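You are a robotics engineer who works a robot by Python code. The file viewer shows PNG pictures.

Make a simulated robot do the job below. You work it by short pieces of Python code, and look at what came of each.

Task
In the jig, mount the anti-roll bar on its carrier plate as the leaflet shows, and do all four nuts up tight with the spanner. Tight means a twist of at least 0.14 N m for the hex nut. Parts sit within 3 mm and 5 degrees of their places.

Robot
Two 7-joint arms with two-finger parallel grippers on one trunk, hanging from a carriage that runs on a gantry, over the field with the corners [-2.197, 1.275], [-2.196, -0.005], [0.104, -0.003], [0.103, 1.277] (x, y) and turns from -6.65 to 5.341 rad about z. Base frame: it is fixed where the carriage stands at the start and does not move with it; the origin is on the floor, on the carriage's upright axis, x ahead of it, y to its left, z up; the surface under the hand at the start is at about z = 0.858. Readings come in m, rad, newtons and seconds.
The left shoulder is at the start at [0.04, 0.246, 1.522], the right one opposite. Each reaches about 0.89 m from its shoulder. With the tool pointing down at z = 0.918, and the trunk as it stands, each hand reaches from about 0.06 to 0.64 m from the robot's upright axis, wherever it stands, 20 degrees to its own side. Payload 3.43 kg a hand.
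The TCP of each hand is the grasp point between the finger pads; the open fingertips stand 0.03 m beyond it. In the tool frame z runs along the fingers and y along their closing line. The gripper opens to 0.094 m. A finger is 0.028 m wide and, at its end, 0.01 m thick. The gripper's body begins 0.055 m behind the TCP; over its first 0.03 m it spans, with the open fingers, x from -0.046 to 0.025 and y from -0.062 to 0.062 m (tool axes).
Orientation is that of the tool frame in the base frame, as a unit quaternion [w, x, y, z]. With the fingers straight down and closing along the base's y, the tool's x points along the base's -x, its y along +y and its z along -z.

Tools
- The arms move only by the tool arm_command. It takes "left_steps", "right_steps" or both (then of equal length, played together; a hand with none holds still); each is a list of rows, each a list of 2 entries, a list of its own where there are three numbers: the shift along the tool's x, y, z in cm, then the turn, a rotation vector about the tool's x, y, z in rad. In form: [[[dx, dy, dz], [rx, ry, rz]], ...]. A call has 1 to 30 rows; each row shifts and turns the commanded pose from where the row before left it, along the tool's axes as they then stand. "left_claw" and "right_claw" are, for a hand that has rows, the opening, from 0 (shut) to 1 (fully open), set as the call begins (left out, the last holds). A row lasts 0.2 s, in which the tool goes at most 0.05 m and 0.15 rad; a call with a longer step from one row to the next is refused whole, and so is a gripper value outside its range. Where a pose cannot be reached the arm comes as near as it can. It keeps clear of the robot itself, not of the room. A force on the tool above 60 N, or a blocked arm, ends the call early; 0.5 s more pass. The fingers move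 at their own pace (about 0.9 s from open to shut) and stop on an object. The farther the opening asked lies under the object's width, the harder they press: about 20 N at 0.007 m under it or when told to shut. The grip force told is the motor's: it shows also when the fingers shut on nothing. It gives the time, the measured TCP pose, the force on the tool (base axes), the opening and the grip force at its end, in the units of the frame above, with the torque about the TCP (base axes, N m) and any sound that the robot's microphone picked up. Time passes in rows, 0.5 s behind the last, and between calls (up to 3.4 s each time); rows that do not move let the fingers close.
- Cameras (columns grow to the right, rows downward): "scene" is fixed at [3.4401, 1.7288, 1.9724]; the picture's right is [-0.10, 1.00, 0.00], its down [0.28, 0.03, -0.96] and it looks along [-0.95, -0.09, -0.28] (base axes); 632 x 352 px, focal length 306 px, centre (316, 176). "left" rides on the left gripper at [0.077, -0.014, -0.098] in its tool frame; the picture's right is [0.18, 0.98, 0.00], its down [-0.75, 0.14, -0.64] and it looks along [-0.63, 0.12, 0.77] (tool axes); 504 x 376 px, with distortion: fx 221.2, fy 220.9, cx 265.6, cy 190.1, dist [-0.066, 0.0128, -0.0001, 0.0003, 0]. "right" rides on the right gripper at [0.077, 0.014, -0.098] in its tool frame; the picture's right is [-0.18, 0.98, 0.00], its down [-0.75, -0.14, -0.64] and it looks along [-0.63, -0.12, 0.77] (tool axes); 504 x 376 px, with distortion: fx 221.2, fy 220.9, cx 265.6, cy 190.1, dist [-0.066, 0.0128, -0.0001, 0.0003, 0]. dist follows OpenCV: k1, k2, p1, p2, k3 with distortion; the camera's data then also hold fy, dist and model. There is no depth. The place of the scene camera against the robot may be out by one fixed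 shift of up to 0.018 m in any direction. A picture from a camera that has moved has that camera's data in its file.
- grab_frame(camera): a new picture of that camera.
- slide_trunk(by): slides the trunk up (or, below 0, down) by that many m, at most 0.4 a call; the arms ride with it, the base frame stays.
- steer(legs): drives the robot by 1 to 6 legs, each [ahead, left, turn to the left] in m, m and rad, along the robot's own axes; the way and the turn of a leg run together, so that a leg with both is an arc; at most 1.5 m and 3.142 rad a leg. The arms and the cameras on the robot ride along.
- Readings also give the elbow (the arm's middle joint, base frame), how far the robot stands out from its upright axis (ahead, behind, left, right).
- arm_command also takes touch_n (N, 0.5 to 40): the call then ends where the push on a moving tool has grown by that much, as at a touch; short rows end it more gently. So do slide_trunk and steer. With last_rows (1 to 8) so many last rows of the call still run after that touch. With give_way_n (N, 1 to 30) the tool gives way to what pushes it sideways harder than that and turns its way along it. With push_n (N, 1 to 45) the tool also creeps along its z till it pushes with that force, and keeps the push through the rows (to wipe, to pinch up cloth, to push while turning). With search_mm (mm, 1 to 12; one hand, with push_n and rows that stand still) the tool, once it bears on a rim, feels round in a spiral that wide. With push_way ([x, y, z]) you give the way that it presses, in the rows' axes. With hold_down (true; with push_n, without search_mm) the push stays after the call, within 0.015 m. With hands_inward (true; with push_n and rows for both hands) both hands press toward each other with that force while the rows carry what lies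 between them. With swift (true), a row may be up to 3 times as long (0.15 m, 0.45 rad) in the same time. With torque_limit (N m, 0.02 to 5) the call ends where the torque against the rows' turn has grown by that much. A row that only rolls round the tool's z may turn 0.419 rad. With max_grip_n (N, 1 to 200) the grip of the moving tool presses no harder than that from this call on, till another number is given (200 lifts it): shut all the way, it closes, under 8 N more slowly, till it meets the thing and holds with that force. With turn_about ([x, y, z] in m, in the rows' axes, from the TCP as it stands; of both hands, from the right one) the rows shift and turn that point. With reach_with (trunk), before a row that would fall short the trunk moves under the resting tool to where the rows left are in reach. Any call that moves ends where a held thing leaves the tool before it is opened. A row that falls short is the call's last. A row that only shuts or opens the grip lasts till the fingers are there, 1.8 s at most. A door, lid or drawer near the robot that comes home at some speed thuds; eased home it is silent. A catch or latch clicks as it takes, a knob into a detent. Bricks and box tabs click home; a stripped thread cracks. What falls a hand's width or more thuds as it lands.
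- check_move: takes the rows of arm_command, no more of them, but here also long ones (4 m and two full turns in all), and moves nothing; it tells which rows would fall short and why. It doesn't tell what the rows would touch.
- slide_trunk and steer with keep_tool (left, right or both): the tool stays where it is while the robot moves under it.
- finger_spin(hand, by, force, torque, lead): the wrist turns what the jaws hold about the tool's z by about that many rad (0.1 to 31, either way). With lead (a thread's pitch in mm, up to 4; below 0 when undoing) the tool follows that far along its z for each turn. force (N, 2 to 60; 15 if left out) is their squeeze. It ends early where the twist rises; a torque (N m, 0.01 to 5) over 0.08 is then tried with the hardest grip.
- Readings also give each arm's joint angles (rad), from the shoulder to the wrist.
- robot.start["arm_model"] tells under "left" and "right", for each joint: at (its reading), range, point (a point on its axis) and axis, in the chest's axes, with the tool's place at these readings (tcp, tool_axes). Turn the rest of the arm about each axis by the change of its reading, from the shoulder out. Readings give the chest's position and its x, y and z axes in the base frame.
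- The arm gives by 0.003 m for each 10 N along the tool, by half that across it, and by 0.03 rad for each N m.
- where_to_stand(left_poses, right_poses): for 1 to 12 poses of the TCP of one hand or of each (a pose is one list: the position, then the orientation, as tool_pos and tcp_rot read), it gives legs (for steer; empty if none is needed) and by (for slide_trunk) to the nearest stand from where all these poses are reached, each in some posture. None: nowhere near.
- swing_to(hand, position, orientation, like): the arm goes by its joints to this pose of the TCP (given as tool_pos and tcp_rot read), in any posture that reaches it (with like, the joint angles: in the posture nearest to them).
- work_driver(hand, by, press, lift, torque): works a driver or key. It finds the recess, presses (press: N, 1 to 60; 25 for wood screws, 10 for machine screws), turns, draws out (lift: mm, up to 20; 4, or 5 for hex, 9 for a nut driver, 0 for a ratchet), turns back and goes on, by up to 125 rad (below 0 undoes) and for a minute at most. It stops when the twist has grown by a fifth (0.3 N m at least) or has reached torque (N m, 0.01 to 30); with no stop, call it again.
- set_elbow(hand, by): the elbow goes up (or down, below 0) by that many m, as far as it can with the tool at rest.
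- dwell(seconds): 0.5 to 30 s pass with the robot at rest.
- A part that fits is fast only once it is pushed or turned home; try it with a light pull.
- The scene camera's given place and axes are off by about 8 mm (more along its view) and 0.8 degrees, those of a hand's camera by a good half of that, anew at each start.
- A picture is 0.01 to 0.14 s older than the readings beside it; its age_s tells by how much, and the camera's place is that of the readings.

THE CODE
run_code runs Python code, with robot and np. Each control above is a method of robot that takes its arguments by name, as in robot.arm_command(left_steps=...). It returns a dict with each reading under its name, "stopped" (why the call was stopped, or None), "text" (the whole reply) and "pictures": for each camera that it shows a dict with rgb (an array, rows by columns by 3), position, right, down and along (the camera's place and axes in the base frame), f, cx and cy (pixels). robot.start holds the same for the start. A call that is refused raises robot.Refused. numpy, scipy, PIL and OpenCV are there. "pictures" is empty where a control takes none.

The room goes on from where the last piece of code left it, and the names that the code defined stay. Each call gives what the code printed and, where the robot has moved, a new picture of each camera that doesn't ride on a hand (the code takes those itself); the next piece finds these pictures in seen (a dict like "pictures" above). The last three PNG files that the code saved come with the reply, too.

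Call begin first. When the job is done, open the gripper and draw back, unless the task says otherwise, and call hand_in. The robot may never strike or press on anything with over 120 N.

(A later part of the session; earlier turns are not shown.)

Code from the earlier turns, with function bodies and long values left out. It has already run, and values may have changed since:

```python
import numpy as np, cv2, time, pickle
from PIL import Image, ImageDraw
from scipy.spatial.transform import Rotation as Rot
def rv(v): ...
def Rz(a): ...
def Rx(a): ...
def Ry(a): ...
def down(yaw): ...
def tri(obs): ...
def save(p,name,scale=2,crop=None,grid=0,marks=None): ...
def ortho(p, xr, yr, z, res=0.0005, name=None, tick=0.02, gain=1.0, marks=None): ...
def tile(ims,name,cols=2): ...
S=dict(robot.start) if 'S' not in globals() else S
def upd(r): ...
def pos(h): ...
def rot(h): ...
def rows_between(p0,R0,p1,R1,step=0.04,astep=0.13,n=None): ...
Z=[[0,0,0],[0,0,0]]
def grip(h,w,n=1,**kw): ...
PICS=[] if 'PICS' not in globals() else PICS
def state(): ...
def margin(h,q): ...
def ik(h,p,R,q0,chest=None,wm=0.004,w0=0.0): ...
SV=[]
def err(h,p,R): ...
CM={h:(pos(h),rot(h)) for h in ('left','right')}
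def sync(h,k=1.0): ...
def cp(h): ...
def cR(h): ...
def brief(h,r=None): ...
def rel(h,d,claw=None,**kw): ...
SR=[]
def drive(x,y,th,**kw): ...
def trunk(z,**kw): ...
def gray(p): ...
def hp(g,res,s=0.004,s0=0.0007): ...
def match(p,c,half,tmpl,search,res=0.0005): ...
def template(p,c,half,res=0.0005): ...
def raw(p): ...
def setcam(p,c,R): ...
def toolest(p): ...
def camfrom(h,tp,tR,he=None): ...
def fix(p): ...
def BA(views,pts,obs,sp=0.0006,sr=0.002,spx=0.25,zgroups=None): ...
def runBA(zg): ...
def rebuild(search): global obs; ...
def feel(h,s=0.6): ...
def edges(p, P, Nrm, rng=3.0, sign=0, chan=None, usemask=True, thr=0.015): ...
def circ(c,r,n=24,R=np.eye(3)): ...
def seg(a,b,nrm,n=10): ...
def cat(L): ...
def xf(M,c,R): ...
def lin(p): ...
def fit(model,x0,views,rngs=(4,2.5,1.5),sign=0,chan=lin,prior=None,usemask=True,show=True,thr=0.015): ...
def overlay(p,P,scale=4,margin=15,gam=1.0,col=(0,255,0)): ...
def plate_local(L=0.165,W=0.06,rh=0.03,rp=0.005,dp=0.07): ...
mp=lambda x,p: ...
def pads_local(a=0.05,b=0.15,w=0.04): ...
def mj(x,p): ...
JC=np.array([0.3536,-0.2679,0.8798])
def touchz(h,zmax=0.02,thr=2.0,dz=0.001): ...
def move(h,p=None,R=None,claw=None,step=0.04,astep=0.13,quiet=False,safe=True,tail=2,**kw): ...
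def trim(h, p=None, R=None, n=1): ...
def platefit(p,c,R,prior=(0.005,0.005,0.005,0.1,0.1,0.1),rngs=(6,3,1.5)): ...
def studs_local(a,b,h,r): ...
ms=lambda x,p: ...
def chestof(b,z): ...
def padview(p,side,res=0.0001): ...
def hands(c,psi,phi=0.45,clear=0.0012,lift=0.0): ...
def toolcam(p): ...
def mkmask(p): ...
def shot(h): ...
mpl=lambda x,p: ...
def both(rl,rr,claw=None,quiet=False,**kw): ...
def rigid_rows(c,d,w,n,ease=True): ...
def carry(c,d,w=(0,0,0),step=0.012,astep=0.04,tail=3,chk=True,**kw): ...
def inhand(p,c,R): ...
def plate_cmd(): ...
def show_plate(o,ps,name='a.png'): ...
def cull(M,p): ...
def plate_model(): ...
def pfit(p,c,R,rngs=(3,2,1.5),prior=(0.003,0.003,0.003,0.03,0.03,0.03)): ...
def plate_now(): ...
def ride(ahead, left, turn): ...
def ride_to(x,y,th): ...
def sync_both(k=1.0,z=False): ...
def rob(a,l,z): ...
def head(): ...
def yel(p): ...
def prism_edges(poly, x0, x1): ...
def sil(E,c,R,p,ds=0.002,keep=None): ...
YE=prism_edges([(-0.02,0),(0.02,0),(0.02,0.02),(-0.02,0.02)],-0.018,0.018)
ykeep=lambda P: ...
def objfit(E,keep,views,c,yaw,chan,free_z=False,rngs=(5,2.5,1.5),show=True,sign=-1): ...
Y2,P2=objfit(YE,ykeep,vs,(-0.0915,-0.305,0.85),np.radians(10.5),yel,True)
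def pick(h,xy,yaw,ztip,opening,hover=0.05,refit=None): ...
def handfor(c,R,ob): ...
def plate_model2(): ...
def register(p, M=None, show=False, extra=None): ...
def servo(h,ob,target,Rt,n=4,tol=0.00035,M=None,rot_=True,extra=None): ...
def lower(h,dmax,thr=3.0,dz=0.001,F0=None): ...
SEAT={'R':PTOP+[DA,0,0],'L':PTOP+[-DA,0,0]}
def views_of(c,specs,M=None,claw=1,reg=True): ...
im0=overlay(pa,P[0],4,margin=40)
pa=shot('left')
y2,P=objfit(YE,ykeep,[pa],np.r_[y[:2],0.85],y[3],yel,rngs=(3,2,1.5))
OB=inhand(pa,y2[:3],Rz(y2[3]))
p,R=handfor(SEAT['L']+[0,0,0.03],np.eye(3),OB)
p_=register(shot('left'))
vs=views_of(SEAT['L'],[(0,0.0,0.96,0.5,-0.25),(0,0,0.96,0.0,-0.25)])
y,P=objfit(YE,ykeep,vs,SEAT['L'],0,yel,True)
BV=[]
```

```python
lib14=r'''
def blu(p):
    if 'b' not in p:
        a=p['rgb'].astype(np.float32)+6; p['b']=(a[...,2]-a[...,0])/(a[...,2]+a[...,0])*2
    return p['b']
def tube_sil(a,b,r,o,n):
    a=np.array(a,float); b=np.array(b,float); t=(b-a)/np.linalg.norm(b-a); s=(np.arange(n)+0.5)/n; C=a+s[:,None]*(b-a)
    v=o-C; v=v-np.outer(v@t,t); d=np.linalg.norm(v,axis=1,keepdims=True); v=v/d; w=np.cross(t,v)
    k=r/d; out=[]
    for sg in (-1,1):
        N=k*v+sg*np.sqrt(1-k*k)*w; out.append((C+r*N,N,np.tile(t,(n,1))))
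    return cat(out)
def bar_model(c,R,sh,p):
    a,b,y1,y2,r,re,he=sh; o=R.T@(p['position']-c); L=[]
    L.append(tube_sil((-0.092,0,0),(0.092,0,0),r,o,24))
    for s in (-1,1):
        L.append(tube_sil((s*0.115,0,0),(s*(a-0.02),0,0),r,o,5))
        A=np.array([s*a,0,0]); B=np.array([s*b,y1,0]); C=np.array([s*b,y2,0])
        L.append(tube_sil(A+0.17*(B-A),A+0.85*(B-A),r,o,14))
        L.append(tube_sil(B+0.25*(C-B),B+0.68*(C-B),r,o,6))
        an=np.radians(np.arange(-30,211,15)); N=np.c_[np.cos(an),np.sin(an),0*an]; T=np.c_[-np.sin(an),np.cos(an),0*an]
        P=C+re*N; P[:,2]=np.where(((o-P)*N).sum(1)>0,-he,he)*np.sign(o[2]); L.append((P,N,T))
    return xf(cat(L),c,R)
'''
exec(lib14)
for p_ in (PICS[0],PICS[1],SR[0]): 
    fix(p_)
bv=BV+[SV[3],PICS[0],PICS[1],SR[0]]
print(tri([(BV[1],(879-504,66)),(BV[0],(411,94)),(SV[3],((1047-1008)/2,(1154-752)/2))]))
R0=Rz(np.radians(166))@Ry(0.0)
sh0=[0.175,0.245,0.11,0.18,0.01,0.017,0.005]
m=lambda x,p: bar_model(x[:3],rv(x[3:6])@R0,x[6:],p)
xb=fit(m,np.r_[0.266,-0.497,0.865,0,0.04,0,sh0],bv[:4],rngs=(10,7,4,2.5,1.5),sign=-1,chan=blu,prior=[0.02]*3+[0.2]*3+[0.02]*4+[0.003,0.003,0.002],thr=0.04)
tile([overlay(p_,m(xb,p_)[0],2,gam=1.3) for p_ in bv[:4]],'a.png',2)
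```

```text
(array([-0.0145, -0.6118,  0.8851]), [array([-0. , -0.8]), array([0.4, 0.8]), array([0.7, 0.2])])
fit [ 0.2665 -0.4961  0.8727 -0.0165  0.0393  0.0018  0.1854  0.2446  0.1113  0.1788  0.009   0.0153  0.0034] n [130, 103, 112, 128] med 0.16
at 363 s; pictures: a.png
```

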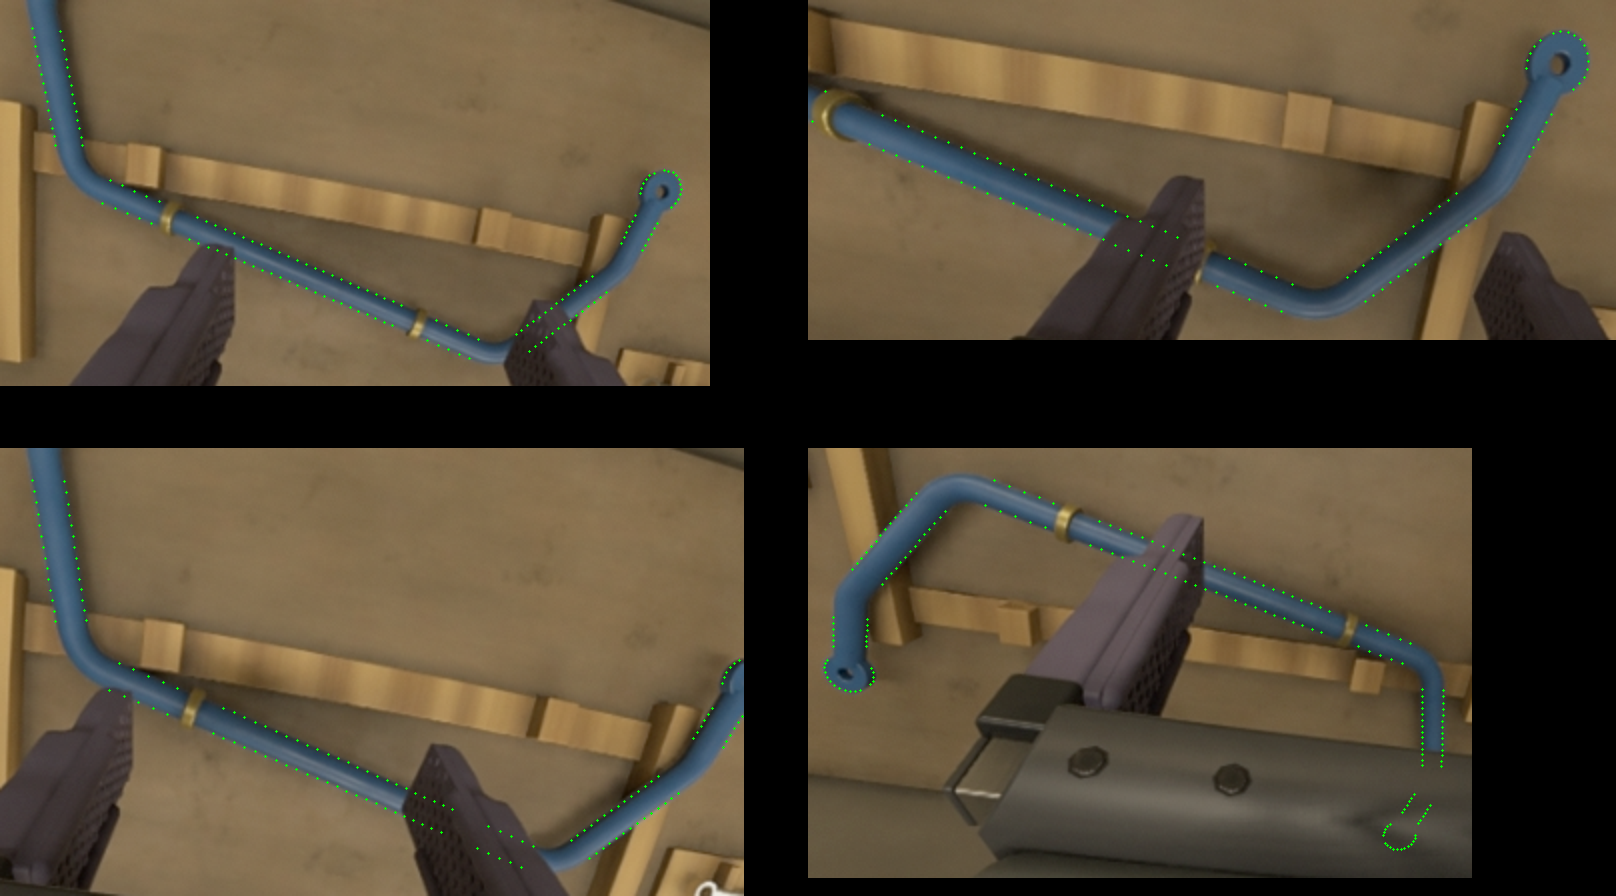

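```python
SH=np.array([0.1854,0.2448,0.111,0.179,0.009,0.0153,0.0035])
BC=xb[:3].copy(); BR=rv(xb[3:6])@R0
def bargrip(c,R,s,yl,phi,depth,flip=False,roll=0.0):
    # s: end (+1/-1 in local x); tool x along the tube towards the eye (or away, flip); phi>0 leans the tool to point towards the eye
    A=np.array([s*SH[0],0,0]); B=np.array([s*SH[1],SH[2],0]); t=(B-A)/np.linalg.norm(B-A); P=A+(B-A)*yl/SH[2]
    z=np.cos(phi)*np.array([0,0,-1.])+np.sin(phi)*t; x=np.cos(phi)*t+np.sin(phi)*np.array([0,0,1.])
    if flip: x=-x
    Rt=np.array([x,np.cross(z,x),z]).T; Rt=rv(roll*t)@Rt
    tcp=P+(depth-0.03)*Rt[:,2]
    return np.array(c)+R@tcp,R@Rt
qn=np.array([1.2,0.6,-1.8,1.2,-0.8,-0.2,0])
def test(name,H,b,zc):
    s=''
    for h in H:
        q,e=ik(h,*H[h],qn,chestof(b,zc)); s+=' %s %s e=%.3f m=%.2f'%(h[0],np.round(q,2),e,margin(h,q).min())
    print(name,b,zc,s)
RC=np.array([0.014,-0.407,0.88]); RR=Rz(np.radians(268))
for zc in (1.36,1.42):
    test('1 start',{'left':bargrip(BC,BR,-1,0.0466,0.3,0.011),'right':bargrip(BC,BR,1,0.0466,0.2,0.013)},(0.1,0,-1.45),zc)
    for b in [(-0.35,0,-0.6),(-0.4,-0.0,-0.5)]:
        test('1 end',{'left':bargrip(RC,RR,-1,0.0466,0.3,0.011),'right':bargrip(RC,RR,1,0.0466,0.2,0.013)},b,zc)
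for zc in (1.36,1.42):
  for pl_,pr_,fl,fr in [(-0.0,-0.0,False,True),(0,0,True,True),(0,0,True,False)]:
    print('--',pl_,pr_,fl,fr)
    test('2 start',{'left':bargrip(RC,RR,1,0.0466,pl_,0.016,fl),'right':bargrip(RC,RR,-1,0.0466,pr_,0.014,fr)},(0.1,0.02,-1.8),zc)
    test('2 end',{'left':bargrip(JC+[0,0,0.025],np.eye(3),1,0.0466,pl_,0.016,fl),'right':bargrip(JC+[0,0,0.025],np.eye(3),-1,0.0466,pr_,0.014,fr)},(0.1,0.15,-1.15),zc)
```

```text
1 start (0.1, 0, -1.45) 1.36  l [ 1.1   0.61 -1.44  1.1  -0.95 -0.38 -1.12] e=0.000 m=0.51 r [ 1.46  0.2  -2.09  1.48 -1.18 -0.25  0.61] e=0.000 m=0.29
1 end (-0.35, 0, -0.6) 1.36  l [ 1.49  0.03 -2.16  1.47 -1.22 -0.2   0.97] e=0.000 m=0.25 r [ 1.29  0.28 -1.8   0.5  -0.99  0.09 -1.35] e=0.000 m=0.46
1 end (-0.4, -0.0, -0.5) 1.36  l [ 1.43 -0.02 -2.08  1.23 -1.24 -0.2   0.7 ] e=0.000 m=0.23 r [ 1.33  0.22 -2.24  0.39 -0.81  0.44 -1.04] e=0.000 m=0.33
1 start (0.1, 0, -1.45) 1.42  l [ 0.92  0.51 -1.23  0.9  -0.85 -0.45 -1.37] e=0.000 m=0.61 r [ 1.24  0.2  -1.95  1.3  -1.18 -0.41  0.42] e=0.000 m=0.29
1 end (-0.35, 0, -0.6) 1.42  l [ 1.27  0.04 -2.05  1.27 -1.24 -0.37  0.8 ] e=0.000 m=0.23 r [ 1.23  0.11 -2.49  0.33 -0.58  0.55 -0.85] e=0.001 m=0.08
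1 end (-0.4, -0.0, -0.5) 1.42  l [ 1.18 -0.01 -1.86  1.   -1.26 -0.45  0.46] e=0.000 m=0.21 r [ 1.19  0.13 -2.57  0.22 -0.51  0.63 -0.74] e=0.010 m=0.00
-- -0.0 -0.0 False True
2 start (0.1, 0.02, -1.8) 1.36  l [ 1.38 -0.15 -2.46  0.46 -0.91  0.62  0.63] e=0.000 m=0.11 r [ 1.36 -0.05 -2.1   1.96 -1.16 -0.39  1.31] e=0.000 m=0.30
2 end (0.1, 0.15, -1.15) 1.36  l [ 1.44  0.65 -1.93  1.38 -1.12 -0.02  1.41] e=0.000 m=0.35 r [ 1.48  0.44 -2.06  1.96 -1.1  -0.27 -0.17] e=0.000 m=0.36
-- 0 0 True True
2 start (0.1, 0.02, -1.8) 1.36  l [ 1.4  -0.15 -2.51  0.52 -0.85  0.63 -2.45] e=0.000 m=0.06 r [ 1.36 -0.05 -2.1   1.96 -1.16 -0.39  1.31] e=0.000 m=0.30
2 end (0.1, 0.15, -1.15) 1.36  l [ 1.45  0.64 -1.96  1.39 -1.11 -0.01 -1.72] e=0.000 m=0.36 r [ 1.48  0.44 -2.06  1.96 -1.1  -0.27 -0.17] e=0.000 m=0.36
-- 0 0 True False
2 start (0.1, 0.02, -1.8) 1.36  l [ 1.4  -0.15 -2.51  0.52 -0.85  0.63 -2.45] e=0.000 m=0.06 r [-0.    0.22 -1.13  2.03  0.34 -1.84  1.69] e=0.000 m=0.16
2 end (0.1, 0.15, -1.15) 1.36  l [ 1.45  0.64 -1.96  1.39 -1.11 -0.01 -1.72] e=0.000 m=0.36 r [ 1.4   0.48 -1.95  1.95 -1.19 -0.31  2.94] e=0.000 m=0.06
-- -0.0 -0.0 False True
2 start (0.1, 0.02, -1.8) 1.42  l [ 1.22 -0.2  -2.57  0.3  -0.78  0.66  0.68] e=0.014 m=0.00 r [ 1.13  0.01 -2.07  1.79 -1.17 -0.53  1.1 ] e=0.000 m=0.29
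2 end (0.1, 0.15, -1.15) 1.42  l [ 1.26  0.6  -1.82  1.22 -1.09 -0.1   1.29] e=0.000 m=0.38 r [ 1.27  0.45 -1.98  1.8  -1.1  -0.38 -0.33] e=0.000 m=0.37
-- 0 0 True True
2 start (0.1, 0.02, -1.8) 1.42  l [ 1.22 -0.2  -2.57  0.3  -0.78  0.66 -2.46] e=0.014 m=0.00 r [ 1.13  0.01 -2.07  1.79 -1.17 -0.53  1.1 ] e=0.000 m=0.29
2 end (0.1, 0.15, -1.15) 1.42  l [ 1.28  0.59 -1.86  1.23 -1.06 -0.08 -1.83] e=0.000 m=0.40 r [ 1.27  0.45 -1.98  1.8  -1.1  -0.38 -0.33] e=0.000 m=0.37
-- 0 0 True False
2 start (0.1, 0.02, -1.8) 1.42  l [ 1.22 -0.2  -2.57  0.3  -0.78  0.66 -2.46] e=0.014 m=0.00 r [-0.05  0.2  -1.12  1.87  0.46 -1.68  1.56] e=0.000 m=0.33
2 end (0.1, 0.15, -1.15) 1.42  l [ 1.28  0.59 -1.86  1.23 -1.06 -0.08 -1.83] e=0.000 m=0.40 r [ 1.17  0.49 -1.84  1.79 -1.19 -0.44  2.77] e=0.000 m=0.24
at 363 s; pictures: none, as the robot has not moved
```

```python
move('left',rob(0.48,0.25,1.18),down(head()+np.pi),quiet=True)
move('right',rob(0.45,-0.2,1.18),down(head()+np.pi),quiet=True)
drive(0.1,0.0,-1.45); trunk(1.36); state()
H={'left':bargrip(BC,BR,-1,0.0466,0.3,0.011),'right':bargrip(BC,BR,1,0.0466,0.2,0.012)}
for h in H:
    print(h,H[h][0]); move(h,H[h][0]+[0,0,0.08],H[h][1],claw=0.029/0.094,quiet=True); move(h,H[h][0]+[0,0,0.035],quiet=True,step=0.02); trim(h)
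def barfit(p,c,R,rngs=(5,3,1.5),prior=(0.003,)*3+(0.02,)*3,show=False):
    m=lambda x,p: bar_model(x[:3],rv(x[3:6])@R,SH,p)
    ps=p if isinstance(p,list) else [p]
    x=fit(m,np.r_[c,0,0,0],ps,rngs=rngs,sign=-1,chan=blu,prior=prior,thr=0.04,show=show)
    return x[:3],rv(x[3:6])@R
ps=[shot('left'),shot('right')]; ims=[]
for p_,s in zip(ps,(-1,1)):
    c,R=barfit(p_,BC,BR,show=True); g=bargrip(c,R,s,0.0466,0.3 if s<0 else 0.2,0.011 if s<0 else 0.012); print(g[0]-H[p_['cam']][0])
    ims.append(overlay(p_,bar_model(c,R,SH,p_)[0],2,margin=60,gam=1.3))
tile(ims,'a.png',2)
```

```text
base [0.1022, -0.0019, -1.45]
chest [0.1016, -0.0007, 1.358]
l p=[ 0.4065 -0.4444  1.039 ] z=[-0.004  0.001 -1.   ] yaw=1.688 F=[0.7, 0.1, -0.3] M=[0.01, -0.01, 0.0] open=0.0935 grip=0.1 t=373
   joints [1.606, 0.787, -1.784, 1.778, -1.381, -0.012, -0.585] elbow [0.5992, -0.243, 1.3598]
r p=[-0.042  -0.4695  1.0401] z=[-0.001  0.001 -1.   ] yaw=1.694 F=[-0.4, -0.7, -0.3] M=[0.03, -0.01, 0.0] open=0.0937 grip=0.2 t=373
   joints [1.759, 0.679, -1.986, 1.916, -1.246, 0.042, -0.36] elbow [-0.2937, -0.3663, 1.3963]
   base [0.1023, -0.0019, -1.448] chest [0.1016, -0.0007, 1.358] out [0.583, 0.094, 0.54, 0.513]
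left [ 0.4587 -0.5862  0.8848]
trim (array([ 1.1, -0.6, -0.2]), array([ 1.1, -1.8,  0.5]))
right [ 0.0544 -0.4878  0.8985]
trim (array([0.2, 0.8, 0.5]), array([-2. ,  2.4,  1.1]))
fit [ 0.2664 -0.4954  0.8712 -0.0236 -0.0012  0.0062] n [28] med 0.08
[0.0004 0.0021 0.0009]
fit [ 0.2682 -0.4959  0.8727 -0.0002 -0.0002 -0.011 ] n [30] med 0.24
[ 0.0017  0.0025 -0.0001]
at 381 s; pictures: scene, a.png
```

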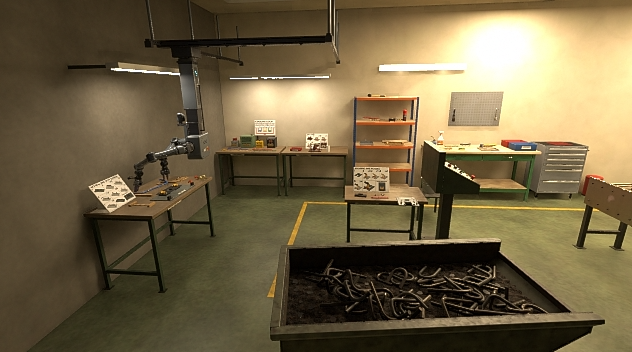

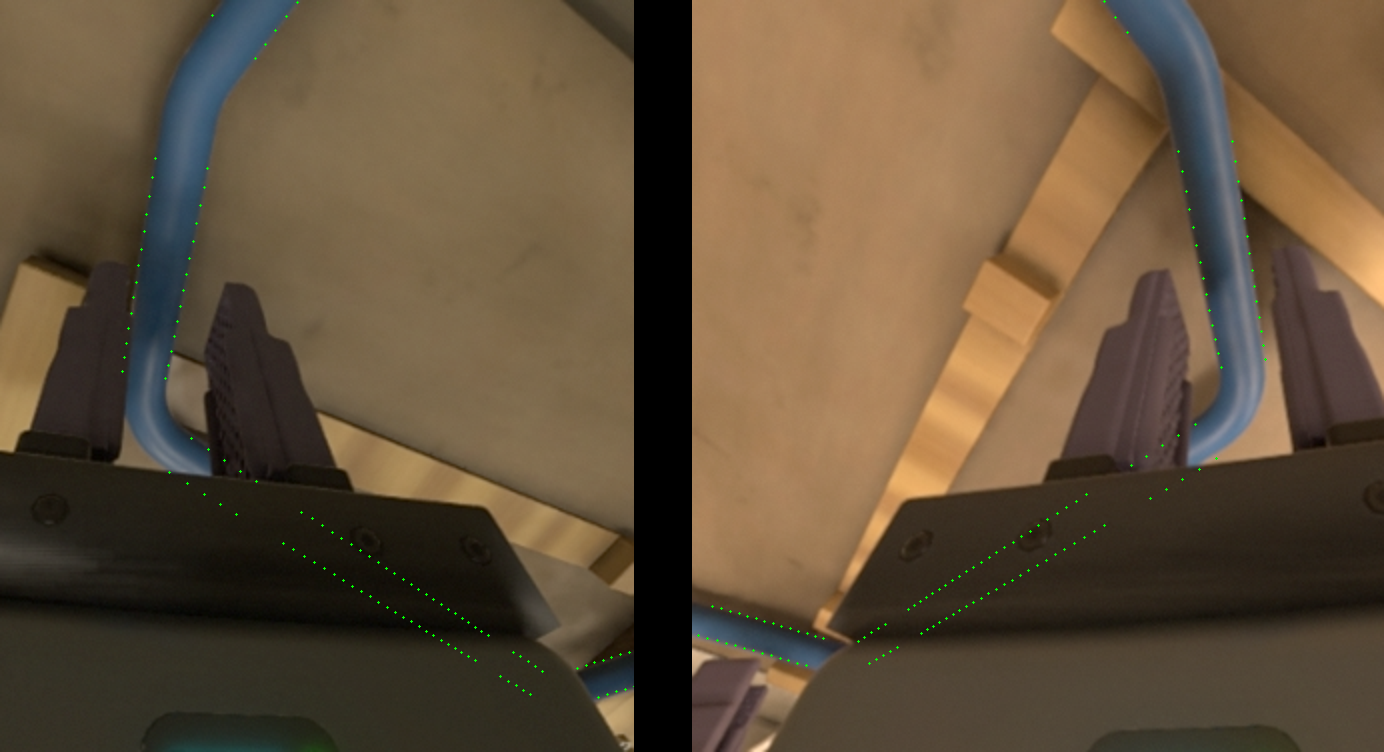

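```python
move('left',H['left'][0]+[0,0,0.002],step=0.005,touch_n=3,safe=False,k=0)
lower('left',0.003,1.5)
move('right',H['right'][0]+[0,0,-0.005],step=0.005,touch_n=3,safe=False,k=0)
r=both([Z]*4,[Z]*4,claw=0); r=both([Z]*3,[Z]*3)
ps0=[shot('left'),shot('right')]
BIH={h:(cR(h).T@(BC-cp(h)),cR(h).T@BR) for h in H}
def bar_cmd():
    cs=[cp(h)+cR(h)@BIH[h][0] for h in ('left','right')]; R=Rot.from_matrix([cR(h)@BIH[h][1] for h in ('left','right')]).mean().as_matrix()
    return np.mean(cs,0),R
for dz in (0.005,0.008):
    carry(BC,(0,0,dz),step=0.003,chk=False)
def anag(p0,p1,crop=(120,0,400,260),s=2):
    g=lambda p: 255*(blu(p).clip(-1,1)*0.5+0.5)
    a=np.dstack([g(p0),g(p1),g(p1)]).astype(np.uint8)[crop[1]:crop[3],crop[0]:crop[2]]
    return Image.fromarray(a).resize((a.shape[1]*s,a.shape[0]*s))
ps=[shot('left'),shot('right')]
tile([anag(a_,b_) for a_,b_ in zip(ps0,ps)],'a.png',2)
```

```text
l p=[ 0.4597 -0.5872  0.887 ] z=[ 0.042 -0.302 -0.952] yaw=1.822 F=[0.5, 0.1, -0.5] M=[0.0, 0.02, -0.01] open=0.0290 grip=0.1 t=383 {'left_mean force': [0.0, 0.1, -0.06], 'right_mean force': [0.01, -0.06, 0.08]}
lowered 3 steps; z 0.8844 F [-0.13 -0.03  1.07]
r p=[ 0.0538 -0.4877  0.8976] z=[-0.176 -0.166 -0.97 ] yaw=0.836 F=[0.7, 1.2, -0.4] M=[0.0, -0.05, 0.0] open=0.0294 grip=0.0 t=389 STOP:stopped in row 10 (right hand): the force on the tool changed by as much as was asked; the commanded pose now lies on the row's line, as far along as the tool got {'stopped in row 10 (right hand)': "the force on the tool changed by as much as was asked; the commanded pose now lies on the row's line, as far along as the tool got"}
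l [ 0.4597 -0.5877  0.8844] dev [ 1.  -1.5  0.6] F [-1.05, 0.49, 0.11] M [0.04, 0.1, 0.16] o 0.0188 19.8
r [ 0.0547 -0.4879  0.8961] dev [ 0.9 -0.2 -1.5] F [1.46, -0.61, 0.04] M [-0.05, -0.03, -0.1] o 0.0187 20.3
l [ 0.4597 -0.5877  0.8844] dev [ 1.  -1.5  0.6] F [-2.03, 1.03, -0.27] M [-0.03, 0.04, 0.15] o 0.0188 20.6
r [ 0.0547 -0.4879  0.896 ] dev [ 0.9 -0.2 -1.6] F [2.39, -1.41, -0.26] M [-0.04, -0.06, -0.11] o 0.0187 19.9
l [ 0.4587 -0.5857  0.8839] dev [-0.   0.5 -4.9] F [-0.94, 0.12, -7.93] M [0.07, 0.08, 0.14] o 0.0188 19.7
r [ 0.0541 -0.4867  0.9007] dev [ 0.3  1.  -1.9] F [0.95, -0.24, -8.4] M [0.04, -0.07, -0.12] o 0.0187 20.0
l [ 0.4582 -0.586   0.893 ] dev [-0.5  0.2 -3.8] F [-2.61, 0.38, -8.21] M [0.1, 0.04, 0.26] o 0.0188 19.7
r [ 0.0536 -0.4877  0.9074] dev [-0.2  0.  -3.2] F [2.17, -0.31, -8.53] M [-0.01, 0.04, -0.1] o 0.0187 20.1
at 394 s; pictures: scene, a.png
```

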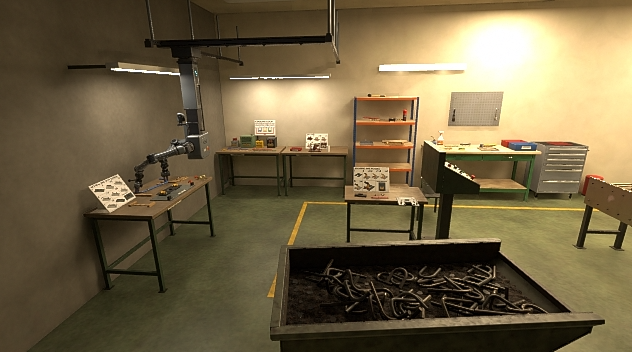

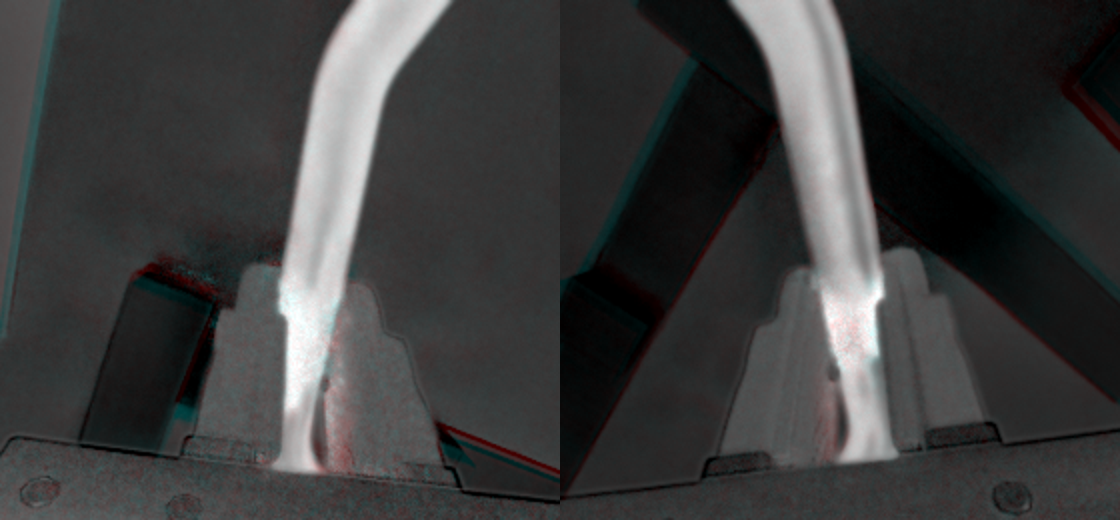

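```python
def relax(quiet=True):
    Fs=[];Ms=[]
    for i in range(3):
        r=both([Z]*3,[Z]*3,quiet=True) if i==0 else upd(robot.dwell(seconds=0.5))
        Fs.append([r[h+'_mean force'] for h in CM]); Ms.append([r[h+'_moment'] for h in CM])
    F=np.mean(Fs,0); M=np.mean(Ms,0); Fi=0.5*(F[0]-F[1]); Fi[2]=0
    rows={}
    for k,h in enumerate(('left','right')):
        d=Fi*(1 if k==0 else -1)*0.00015*0.8; w=np.array([0,0,M[k][2]*0.03*0.8])
        rows[h]=rows_between(cp(h),cR(h),cp(h)+d,rv(w)@cR(h),n=1)+[Z,Z]
    print('relax F',F.round(1).tolist(),'M',M.round(2).tolist())
    both(rows['left'],rows['right'],quiet=quiet)
def barcheck(name='a.png'):
    ps=[shot('left'),shot('right')]; tile([anag(a_,b_) for a_,b_ in zip(ps0,ps)],name,2); return ps
relax()
c,R=bar_cmd()
w=Rot.from_matrix(Rz(np.arctan2(R[1,0],R[0,0]))@R.T).as_rotvec(); print(w)
carry(c,(0,0,0.935-c[2]),w,step=0.008)
relax()
c,R=bar_cmd()
carry(c,(-0.09,0.11,0),(0,0,0.25),step=0.008,astep=0.02)
relax(); ps=barcheck(); print(bar_cmd()[0])
```

```text
relax F [[-2.3, 0.5, -8.0], [2.6, -0.1, -8.9]] M [[0.09, 0.09, 0.22], [0.04, -0.03, -0.09]]
[ 0.0166 -0.0393 -0.0004]
l [ 0.4592 -0.5878  0.9541] dev [ 1.3 -1.4  1.9] F [0.13, 0.24, -8.52] M [-0.01, -0.04, 0.06] o 0.0188 19.9
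r [ 0.0526 -0.4903  0.9504] dev [-0.7 -2.3 -1.3] F [0.12, -0.33, -8.22] M [0.05, -0.11, -0.21] o 0.0187 20.1
relax F [[1.3, 0.3, -8.7], [-1.3, 0.0, -8.3]] M [[0.04, -0.05, 0.05], [0.03, -0.07, -0.2]]
l [ 0.3845 -0.4278  0.9515] dev [ 0.5 -1.6 -0.7] F [3.33, -0.61, -8.89] M [-0.02, 0.03, 0.24] o 0.0188 19.6
r [-0.0328 -0.4301  0.9516] dev [-0.2  0.9 -0.1] F [-3.2, 0.84, -7.94] M [0.07, -0.06, 0.05] o 0.0187 19.7
relax F [[3.1, -0.6, -8.6], [-3.1, 0.5, -8.4]] M [[-0.04, 0.03, 0.18], [0.13, -0.05, 0.05]]
[ 0.1761 -0.3878  0.935 ]
at 408 s; pictures: scene, a.png
```

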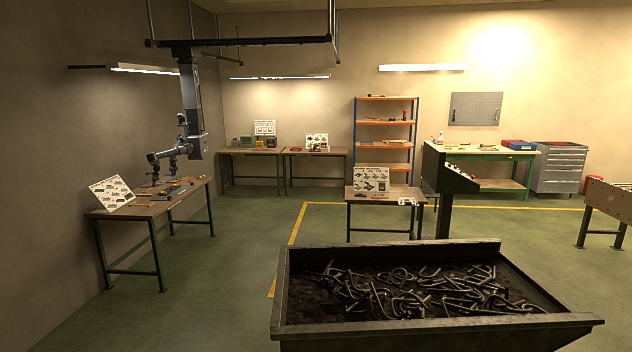

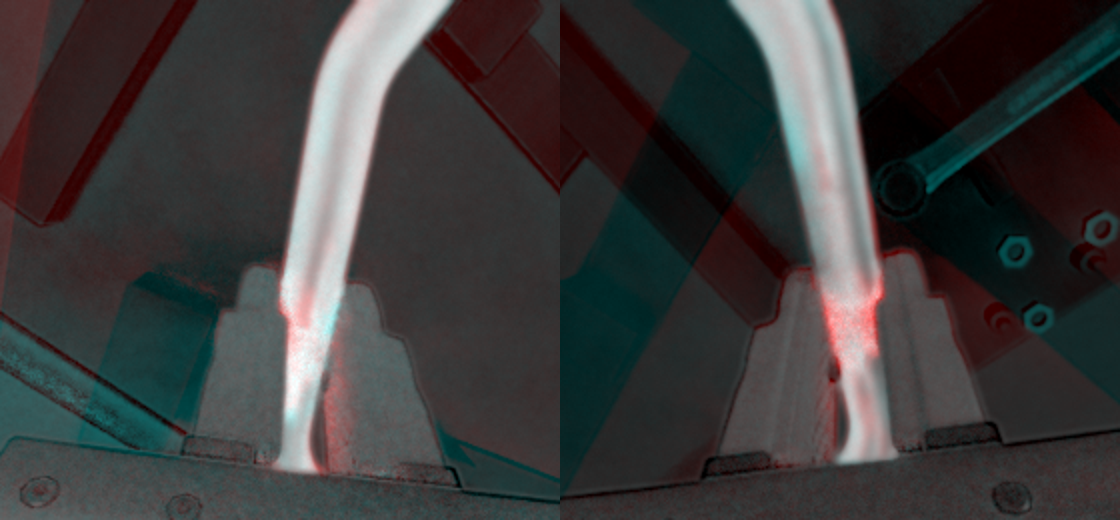

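```python
def bar_to(c1,yaw1=None,step=0.008,astep=0.02,quiet=True):
    c,R=bar_cmd(); y=np.arctan2(R[1,0],R[0,0]); dy=0 if yaw1 is None else (yaw1-y+np.pi)%(2*np.pi)-np.pi
    d=np.array(c1)-c; n=int(np.ceil(max(np.linalg.norm(d)/step,abs(dy)/astep)/26)) or 1
    for i in range(n):
        r=carry(bar_cmd()[0],d/n,(0,0,dy/n),step=step,astep=astep,quiet=quiet)
        if r.get('stopped'): raise RuntimeError('stopped')
    c,R=bar_cmd(); print('bar',c,np.degrees(np.arctan2(R[1,0],R[0,0]))%360,S['left_joint angles'],S['right_joint angles'])
bar_to((0.16,-0.43,0.935),np.radians(190))
ride_to(-0.11,0.0,-1.03); sync_both(); relax()
bar_to((0.09,-0.43,0.935),np.radians(232)); relax()
ps=barcheck()
```

```text
bar [ 0.16  -0.43   0.935] 190.00000000000003 [1.494, 0.646, -1.927, 1.873, -1.267, -0.473, 0.208] [1.71, 0.531, -2.208, 1.794, -1.016, -0.201, 0.105]
base [-0.1096  0.0043 -1.025 ]
l [ 0.3174 -0.2836  0.9514] dev [ 4.4 -4.2 -0.8] F [-1.5, -1.2, -8.9]
r [-0.0277 -0.5163  0.9538] dev [ 4.3 -1.9  2.1] F [1.4, 0.8, -9.1]
relax F [[-1.2, -0.8, -8.4], [1.2, 0.9, -8.5]] M [[-0.03, 0.0, -0.08], [0.11, 0.05, 0.08]]
bar [ 0.09  -0.43   0.935] 231.99999999999997 [1.627, 0.349, -2.103, 1.861, -1.281, -0.304, 0.806] [1.644, 0.525, -2.149, 1.419, -0.948, -0.031, -0.515]
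relax F [[1.2, 0.1, -8.5], [-0.9, -0.1, -8.3]] M [[0.04, 0.03, 0.16], [0.08, 0.0, 0.13]]
at 421 s; pictures: scene, a.png
```

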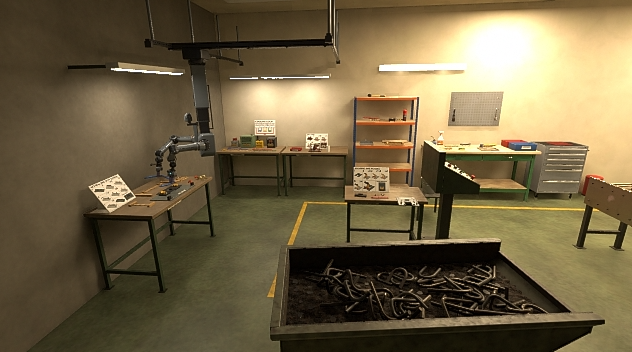

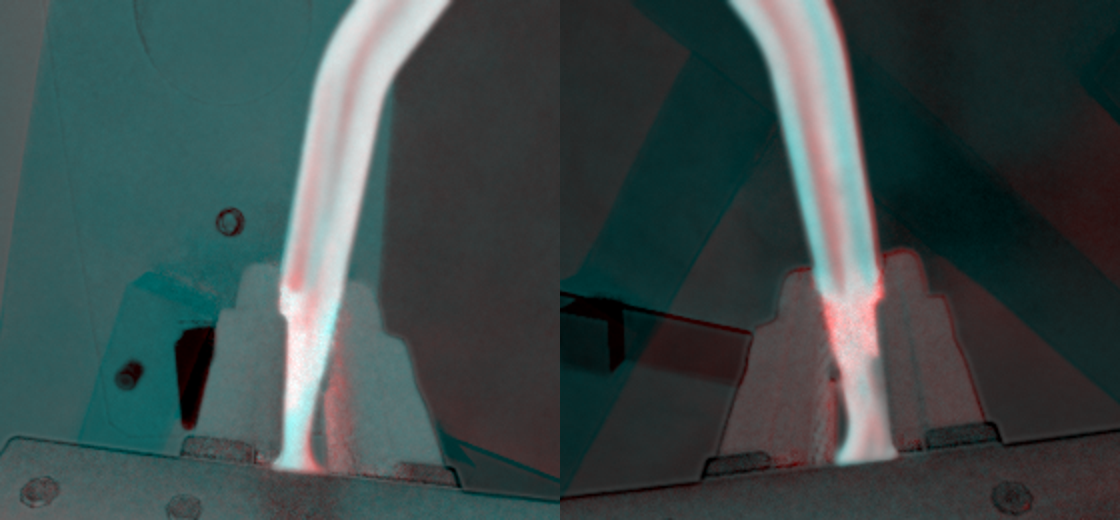

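```python
ride_to(-0.31,0.0,-0.66); sync_both(); relax()
bar_to((0.0135,-0.407,0.935),np.radians(268)); relax()
bar_to((0.0135,-0.407,0.905))
ps=barcheck('b.png')
c,R=bar_cmd(); ims=[]
for p_ in ps:
    c1,R1=barfit(p_,c,R,show=True)
    P=bar_model(c1,R1,SH,p_)[0]; P[:,2]=0.875
    ims.append(overlay(p_,P,2,margin=100,gam=1.3))
tile(ims,'a.png',2)
```

```text
base [-0.313   0.0065 -0.657 ]
l [ 0.1303 -0.1419  0.9508] dev [ 3.  -3.4 -1.4] F [0.1, -1.0, -8.2]
r [ 0.008  -0.5414  0.9522] dev [ 1.4 -3.5  0.5] F [0.2, -0.1, -8.9]
relax F [[0.2, -0.8, -8.1], [0.0, 0.7, -8.8]] M [[-0.07, 0.05, 0.03], [0.02, 0.08, 0.01]]
bar [ 0.0135 -0.407   0.935 ] 268.0 [1.609, 0.028, -2.152, 1.667, -1.269, -0.127, 1.187] [1.51, 0.415, -2.098, 0.935, -0.904, 0.169, -1.045]
relax F [[0.3, -2.1, -8.5], [-0.4, 2.2, -8.4]] M [[-0.02, 0.02, 0.13], [0.06, 0.05, 0.05]]
bar [ 0.0135 -0.407   0.905 ] 268.12375888374766 [1.548, 0.009, -2.187, 1.597, -1.232, -0.159, 1.154] [1.447, 0.38, -2.107, 0.855, -0.86, 0.18, -1.061]
fit [ 0.0082 -0.406   0.9045  0.0026 -0.016  -0.0162] n [14] med 0.23
fit [ 0.0135 -0.4071  0.905   0.      0.     -0.0005] n [1] med 0.00
at 433 s; pictures: scene, b.png, a.png
```

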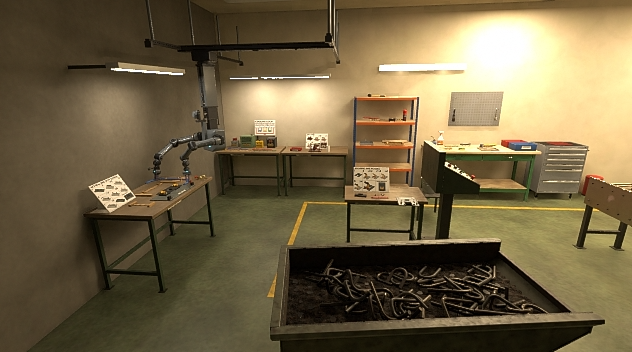

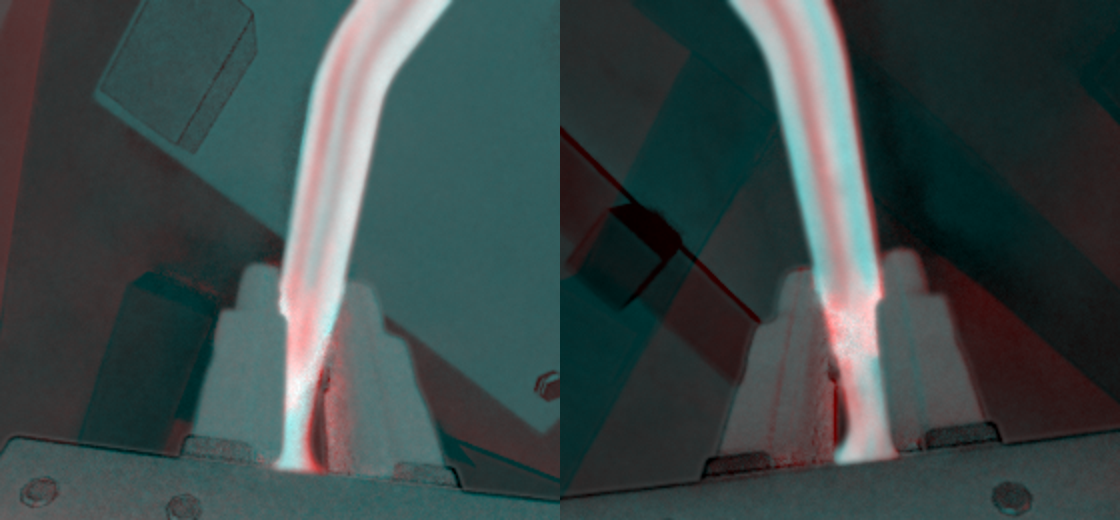

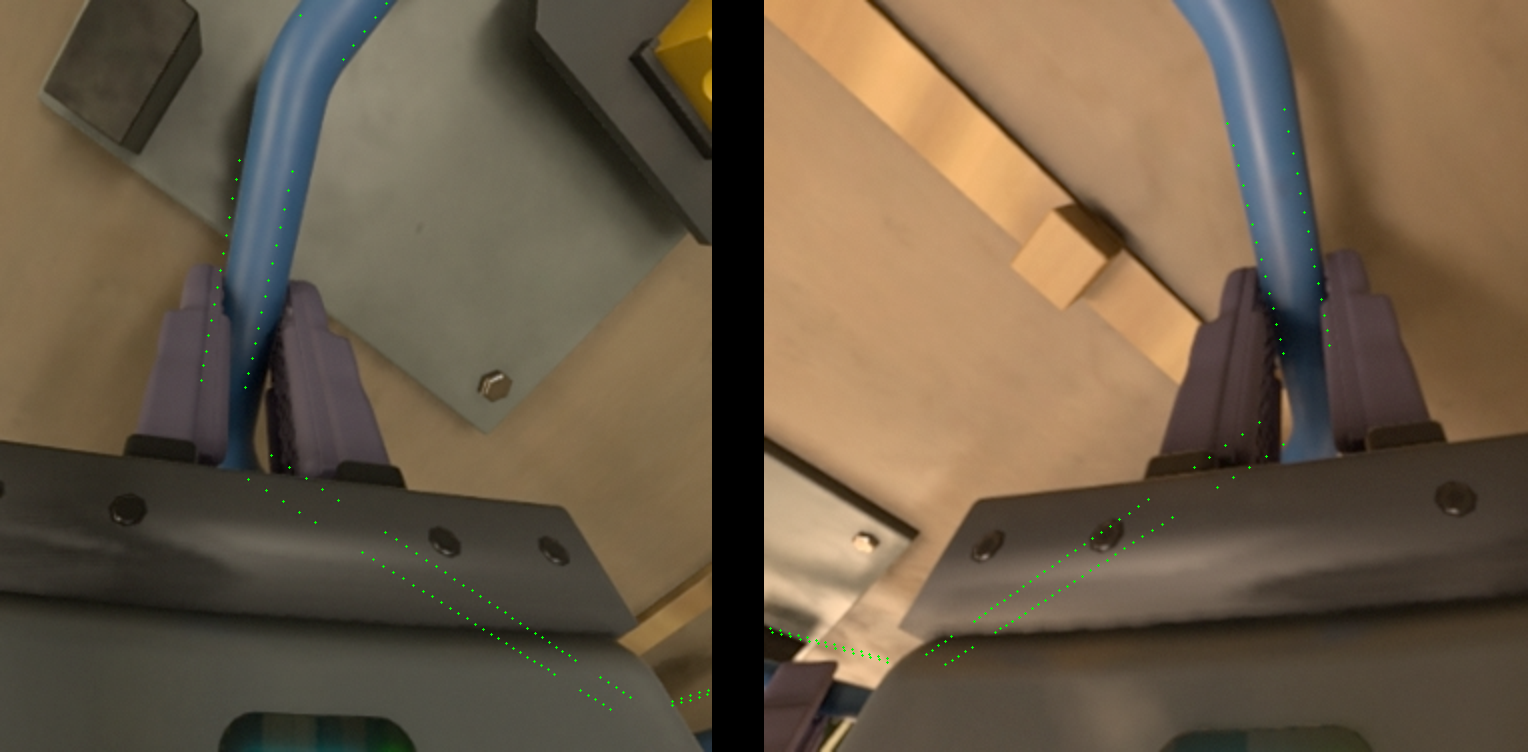

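```python
for h in CM: print(h,pos(h),err(h,*CM[h]))
for h,p0 in zip(('left','right'),ps0):
    c0,R0_=barfit(p0,BC,BR,show=True); print(h,inhand(p0,c0,R0_)[0],BIH[h][0])
for p_,p0 in zip(ps,ps0):
    ih=inhand(p0,BC,BR); print(p_['cam'],p_['ep']+p_['eR']@ih[0],np.degrees(np.arctan2(*(p_['eR']@ih[1])[[1,0],0])),p_['ep'],p_['tp'],p_['age_s'])
```

```text
left [ 0.0631 -0.2002  0.9196] (array([ 0.8,  0.8, -2.6]), array([  4.7,   0.3, -11.1]))
right [ 0.0454 -0.6173  0.9221] (array([-1. , -0.1,  0.4]), array([  0.5,   5.1, -14.8]))
fit [ 0.2661 -0.4963  0.8734 -0.0055 -0.0064  0.0057] n [12] med 0.08
left [-0.1366  0.1631 -0.0249] [-0.1338  0.1635 -0.0236]
fit [ 0.2653 -0.4948  0.8748  0.0025  0.0196  0.0008] n [11] med 0.16
right [-0.1372 -0.1615 -0.0139] [-0.1374 -0.1641 -0.0113]
left [ 0.0107 -0.4074  0.9018] -92.41986356268715 [ 0.063  -0.2008  0.92  ] [ 0.0631 -0.2002  0.9196] 0.027
right [ 0.0121 -0.4066  0.9056] -92.90916101753989 [ 0.0447 -0.6174  0.9214] [ 0.0454 -0.6173  0.9221] 0.024
at 433 s; pictures: none, as the robot has not moved
```

```python
for h in CM:
    w=Rot.from_matrix(rot(h)@cR(h).T).as_rotvec(); CM[h]=(cp(h),rv([0,0,0.9*w[2]])@cR(h))
carry(bar_cmd()[0],(0.001,0,-0.012),step=0.004,chk=False,quiet=True)
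def set_down(n=14,dz=0.002,thr=-2.0):
    go={'left':1,'right':1}
    for i in range(n):
        rows={h:rows_between(cp(h),cR(h),cp(h)+[0,0,-dz*go[h]],cR(h),n=1)+[Z]*3 for h in CM}
        # keep the hands square to the bar as it tips
        if go['left']!=go['right']:
            d=cp('left')-cp('right'); L=np.linalg.norm(d); w=np.cross(d/L,[0,0,-dz*(go['left']-go['right'])])/L
            rows={h:rows_between(cp(h),cR(h),cp(h)+[0,0,-dz*go[h]],rv(w)@cR(h),n=1)+[Z]*3 for h in CM}
        r=both(rows['left'],rows['right'],quiet=True)
        F={h:np.array(r[h+'_mean force']) for h in CM}; print(i,[(round(pos(h)[2],4),F[h].round(1).tolist()) for h in CM])
        go={h:int(F[h][2]<thr) for h in CM}
        if not any(go.values()): break
set_down()
print(S['left_moment'],S['right_moment'])
ps=barcheck('b.png')
```

```text
0 [(np.float64(0.9053), [-0.6, -0.6, -8.3]), (np.float64(0.9067), [0.4, 0.4, -8.4])]
1 [(np.float64(0.904), [-0.5, -0.0, -8.4]), (np.float64(0.9056), [0.4, -0.3, -8.6])]
2 [(np.float64(0.903), [-0.7, 2.2, -8.1]), (np.float64(0.9051), [1.2, -2.6, -7.5])]
3 [(np.float64(0.9003), [-0.8, 3.5, -6.5]), (np.float64(0.9036), [0.2, -2.6, -1.7])]
4 [(np.float64(0.8989), [-0.0, 1.7, -6.4]), (np.float64(0.9035), [0.4, -0.9, -1.8])]
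5 [(np.float64(0.8961), [-1.2, 1.7, -6.8]), (np.float64(0.9036), [1.7, -0.9, -2.6])]
6 [(np.float64(0.8961), [-0.2, 2.9, -2.6]), (np.float64(0.9044), [-0.6, 0.2, 2.5])]
7 [(np.float64(0.8958), [-1.5, 3.3, 2.8]), (np.float64(0.9047), [-3.3, 1.4, 5.5])]
[0.11, 0.09, -0.25] [0.18, 0.16, 0.02]
at 442 s; pictures: scene, b.png
```

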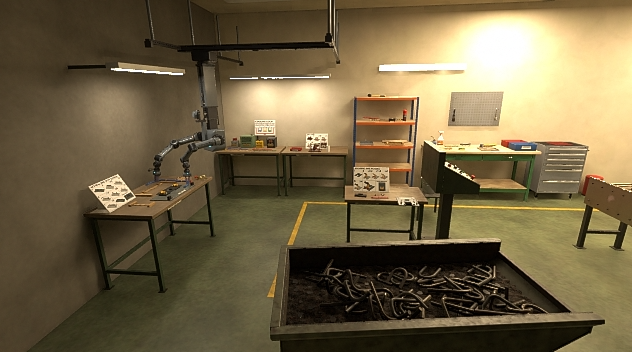

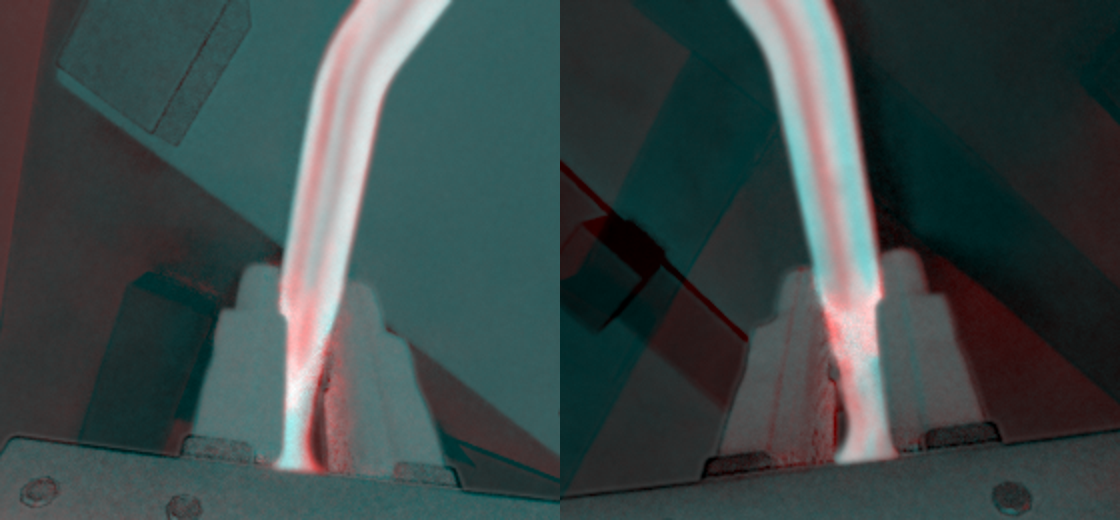

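```python
c=np.array([0.012,-0.407,0.8795])
for i in range(4):
    r=carry(c,(0,0,0.0003 if i==0 else 0),(0,0.014,0),chk=False,quiet=True); print([(r[h+'_mean force'],r[h+'_moment']) for h in CM])
    if r['left_mean force'][2]+r['right_mean force'][2]>12: break
both([Z]*4,[Z]*4,claw=0.028/0.094)
for h in CM: sync(h)
carry(c,(0,0,0.05),step=0.012,quiet=True)
ps=[shot('left'),shot('right')]
c1,R1=barfit(ps,np.array([0.012,-0.407,0.879]),Ry(0.03)@Rx(-0.02)@Rz(np.radians(267.5)),rngs=(9,6,3,1.5),prior=(0.005,)*3+(0.04,)*3,show=True)
tile([overlay(p_,bar_model(c1,R1,SH,p_)[0],2,margin=60,gam=1.3) for p_ in ps],'a.png',2)
carry(c,(0,0,0.08),step=0.02,quiet=True)
```

```text
[([-3.46, 4.52, 6.18], [0.06, -0.12, -0.31]), ([-2.59, 0.92, 3.76], [0.09, -0.01, -0.01])]
[([-2.66, 4.57, 8.14], [0.13, -0.2, -0.24]), ([-2.02, 1.25, 2.85], [0.04, -0.12, 0.01])]
[([-2.07, 5.03, 9.54], [0.13, -0.21, -0.23]), ([-3.35, 1.71, 3.86], [-0.05, -0.16, 0.05])]
l [ 0.0646 -0.2012  0.8966] dev [ 0.8 -0.2  4.3] F [-0.21, 0.14, -0.56] M [0.02, -0.02, -0.01] o 0.0278 0.0
r [ 0.0484 -0.6161  0.9012] dev [0.2 1.1 2.7] F [-0.22, -0.03, -0.68] M [-0.02, 0.01, 0.0] o 0.0278 0.1
fit [ 0.0122 -0.4083  0.8875  0.0453  0.0982 -0.0019] n [31, 31] med 0.21
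at 451 s; pictures: scene, a.png
```

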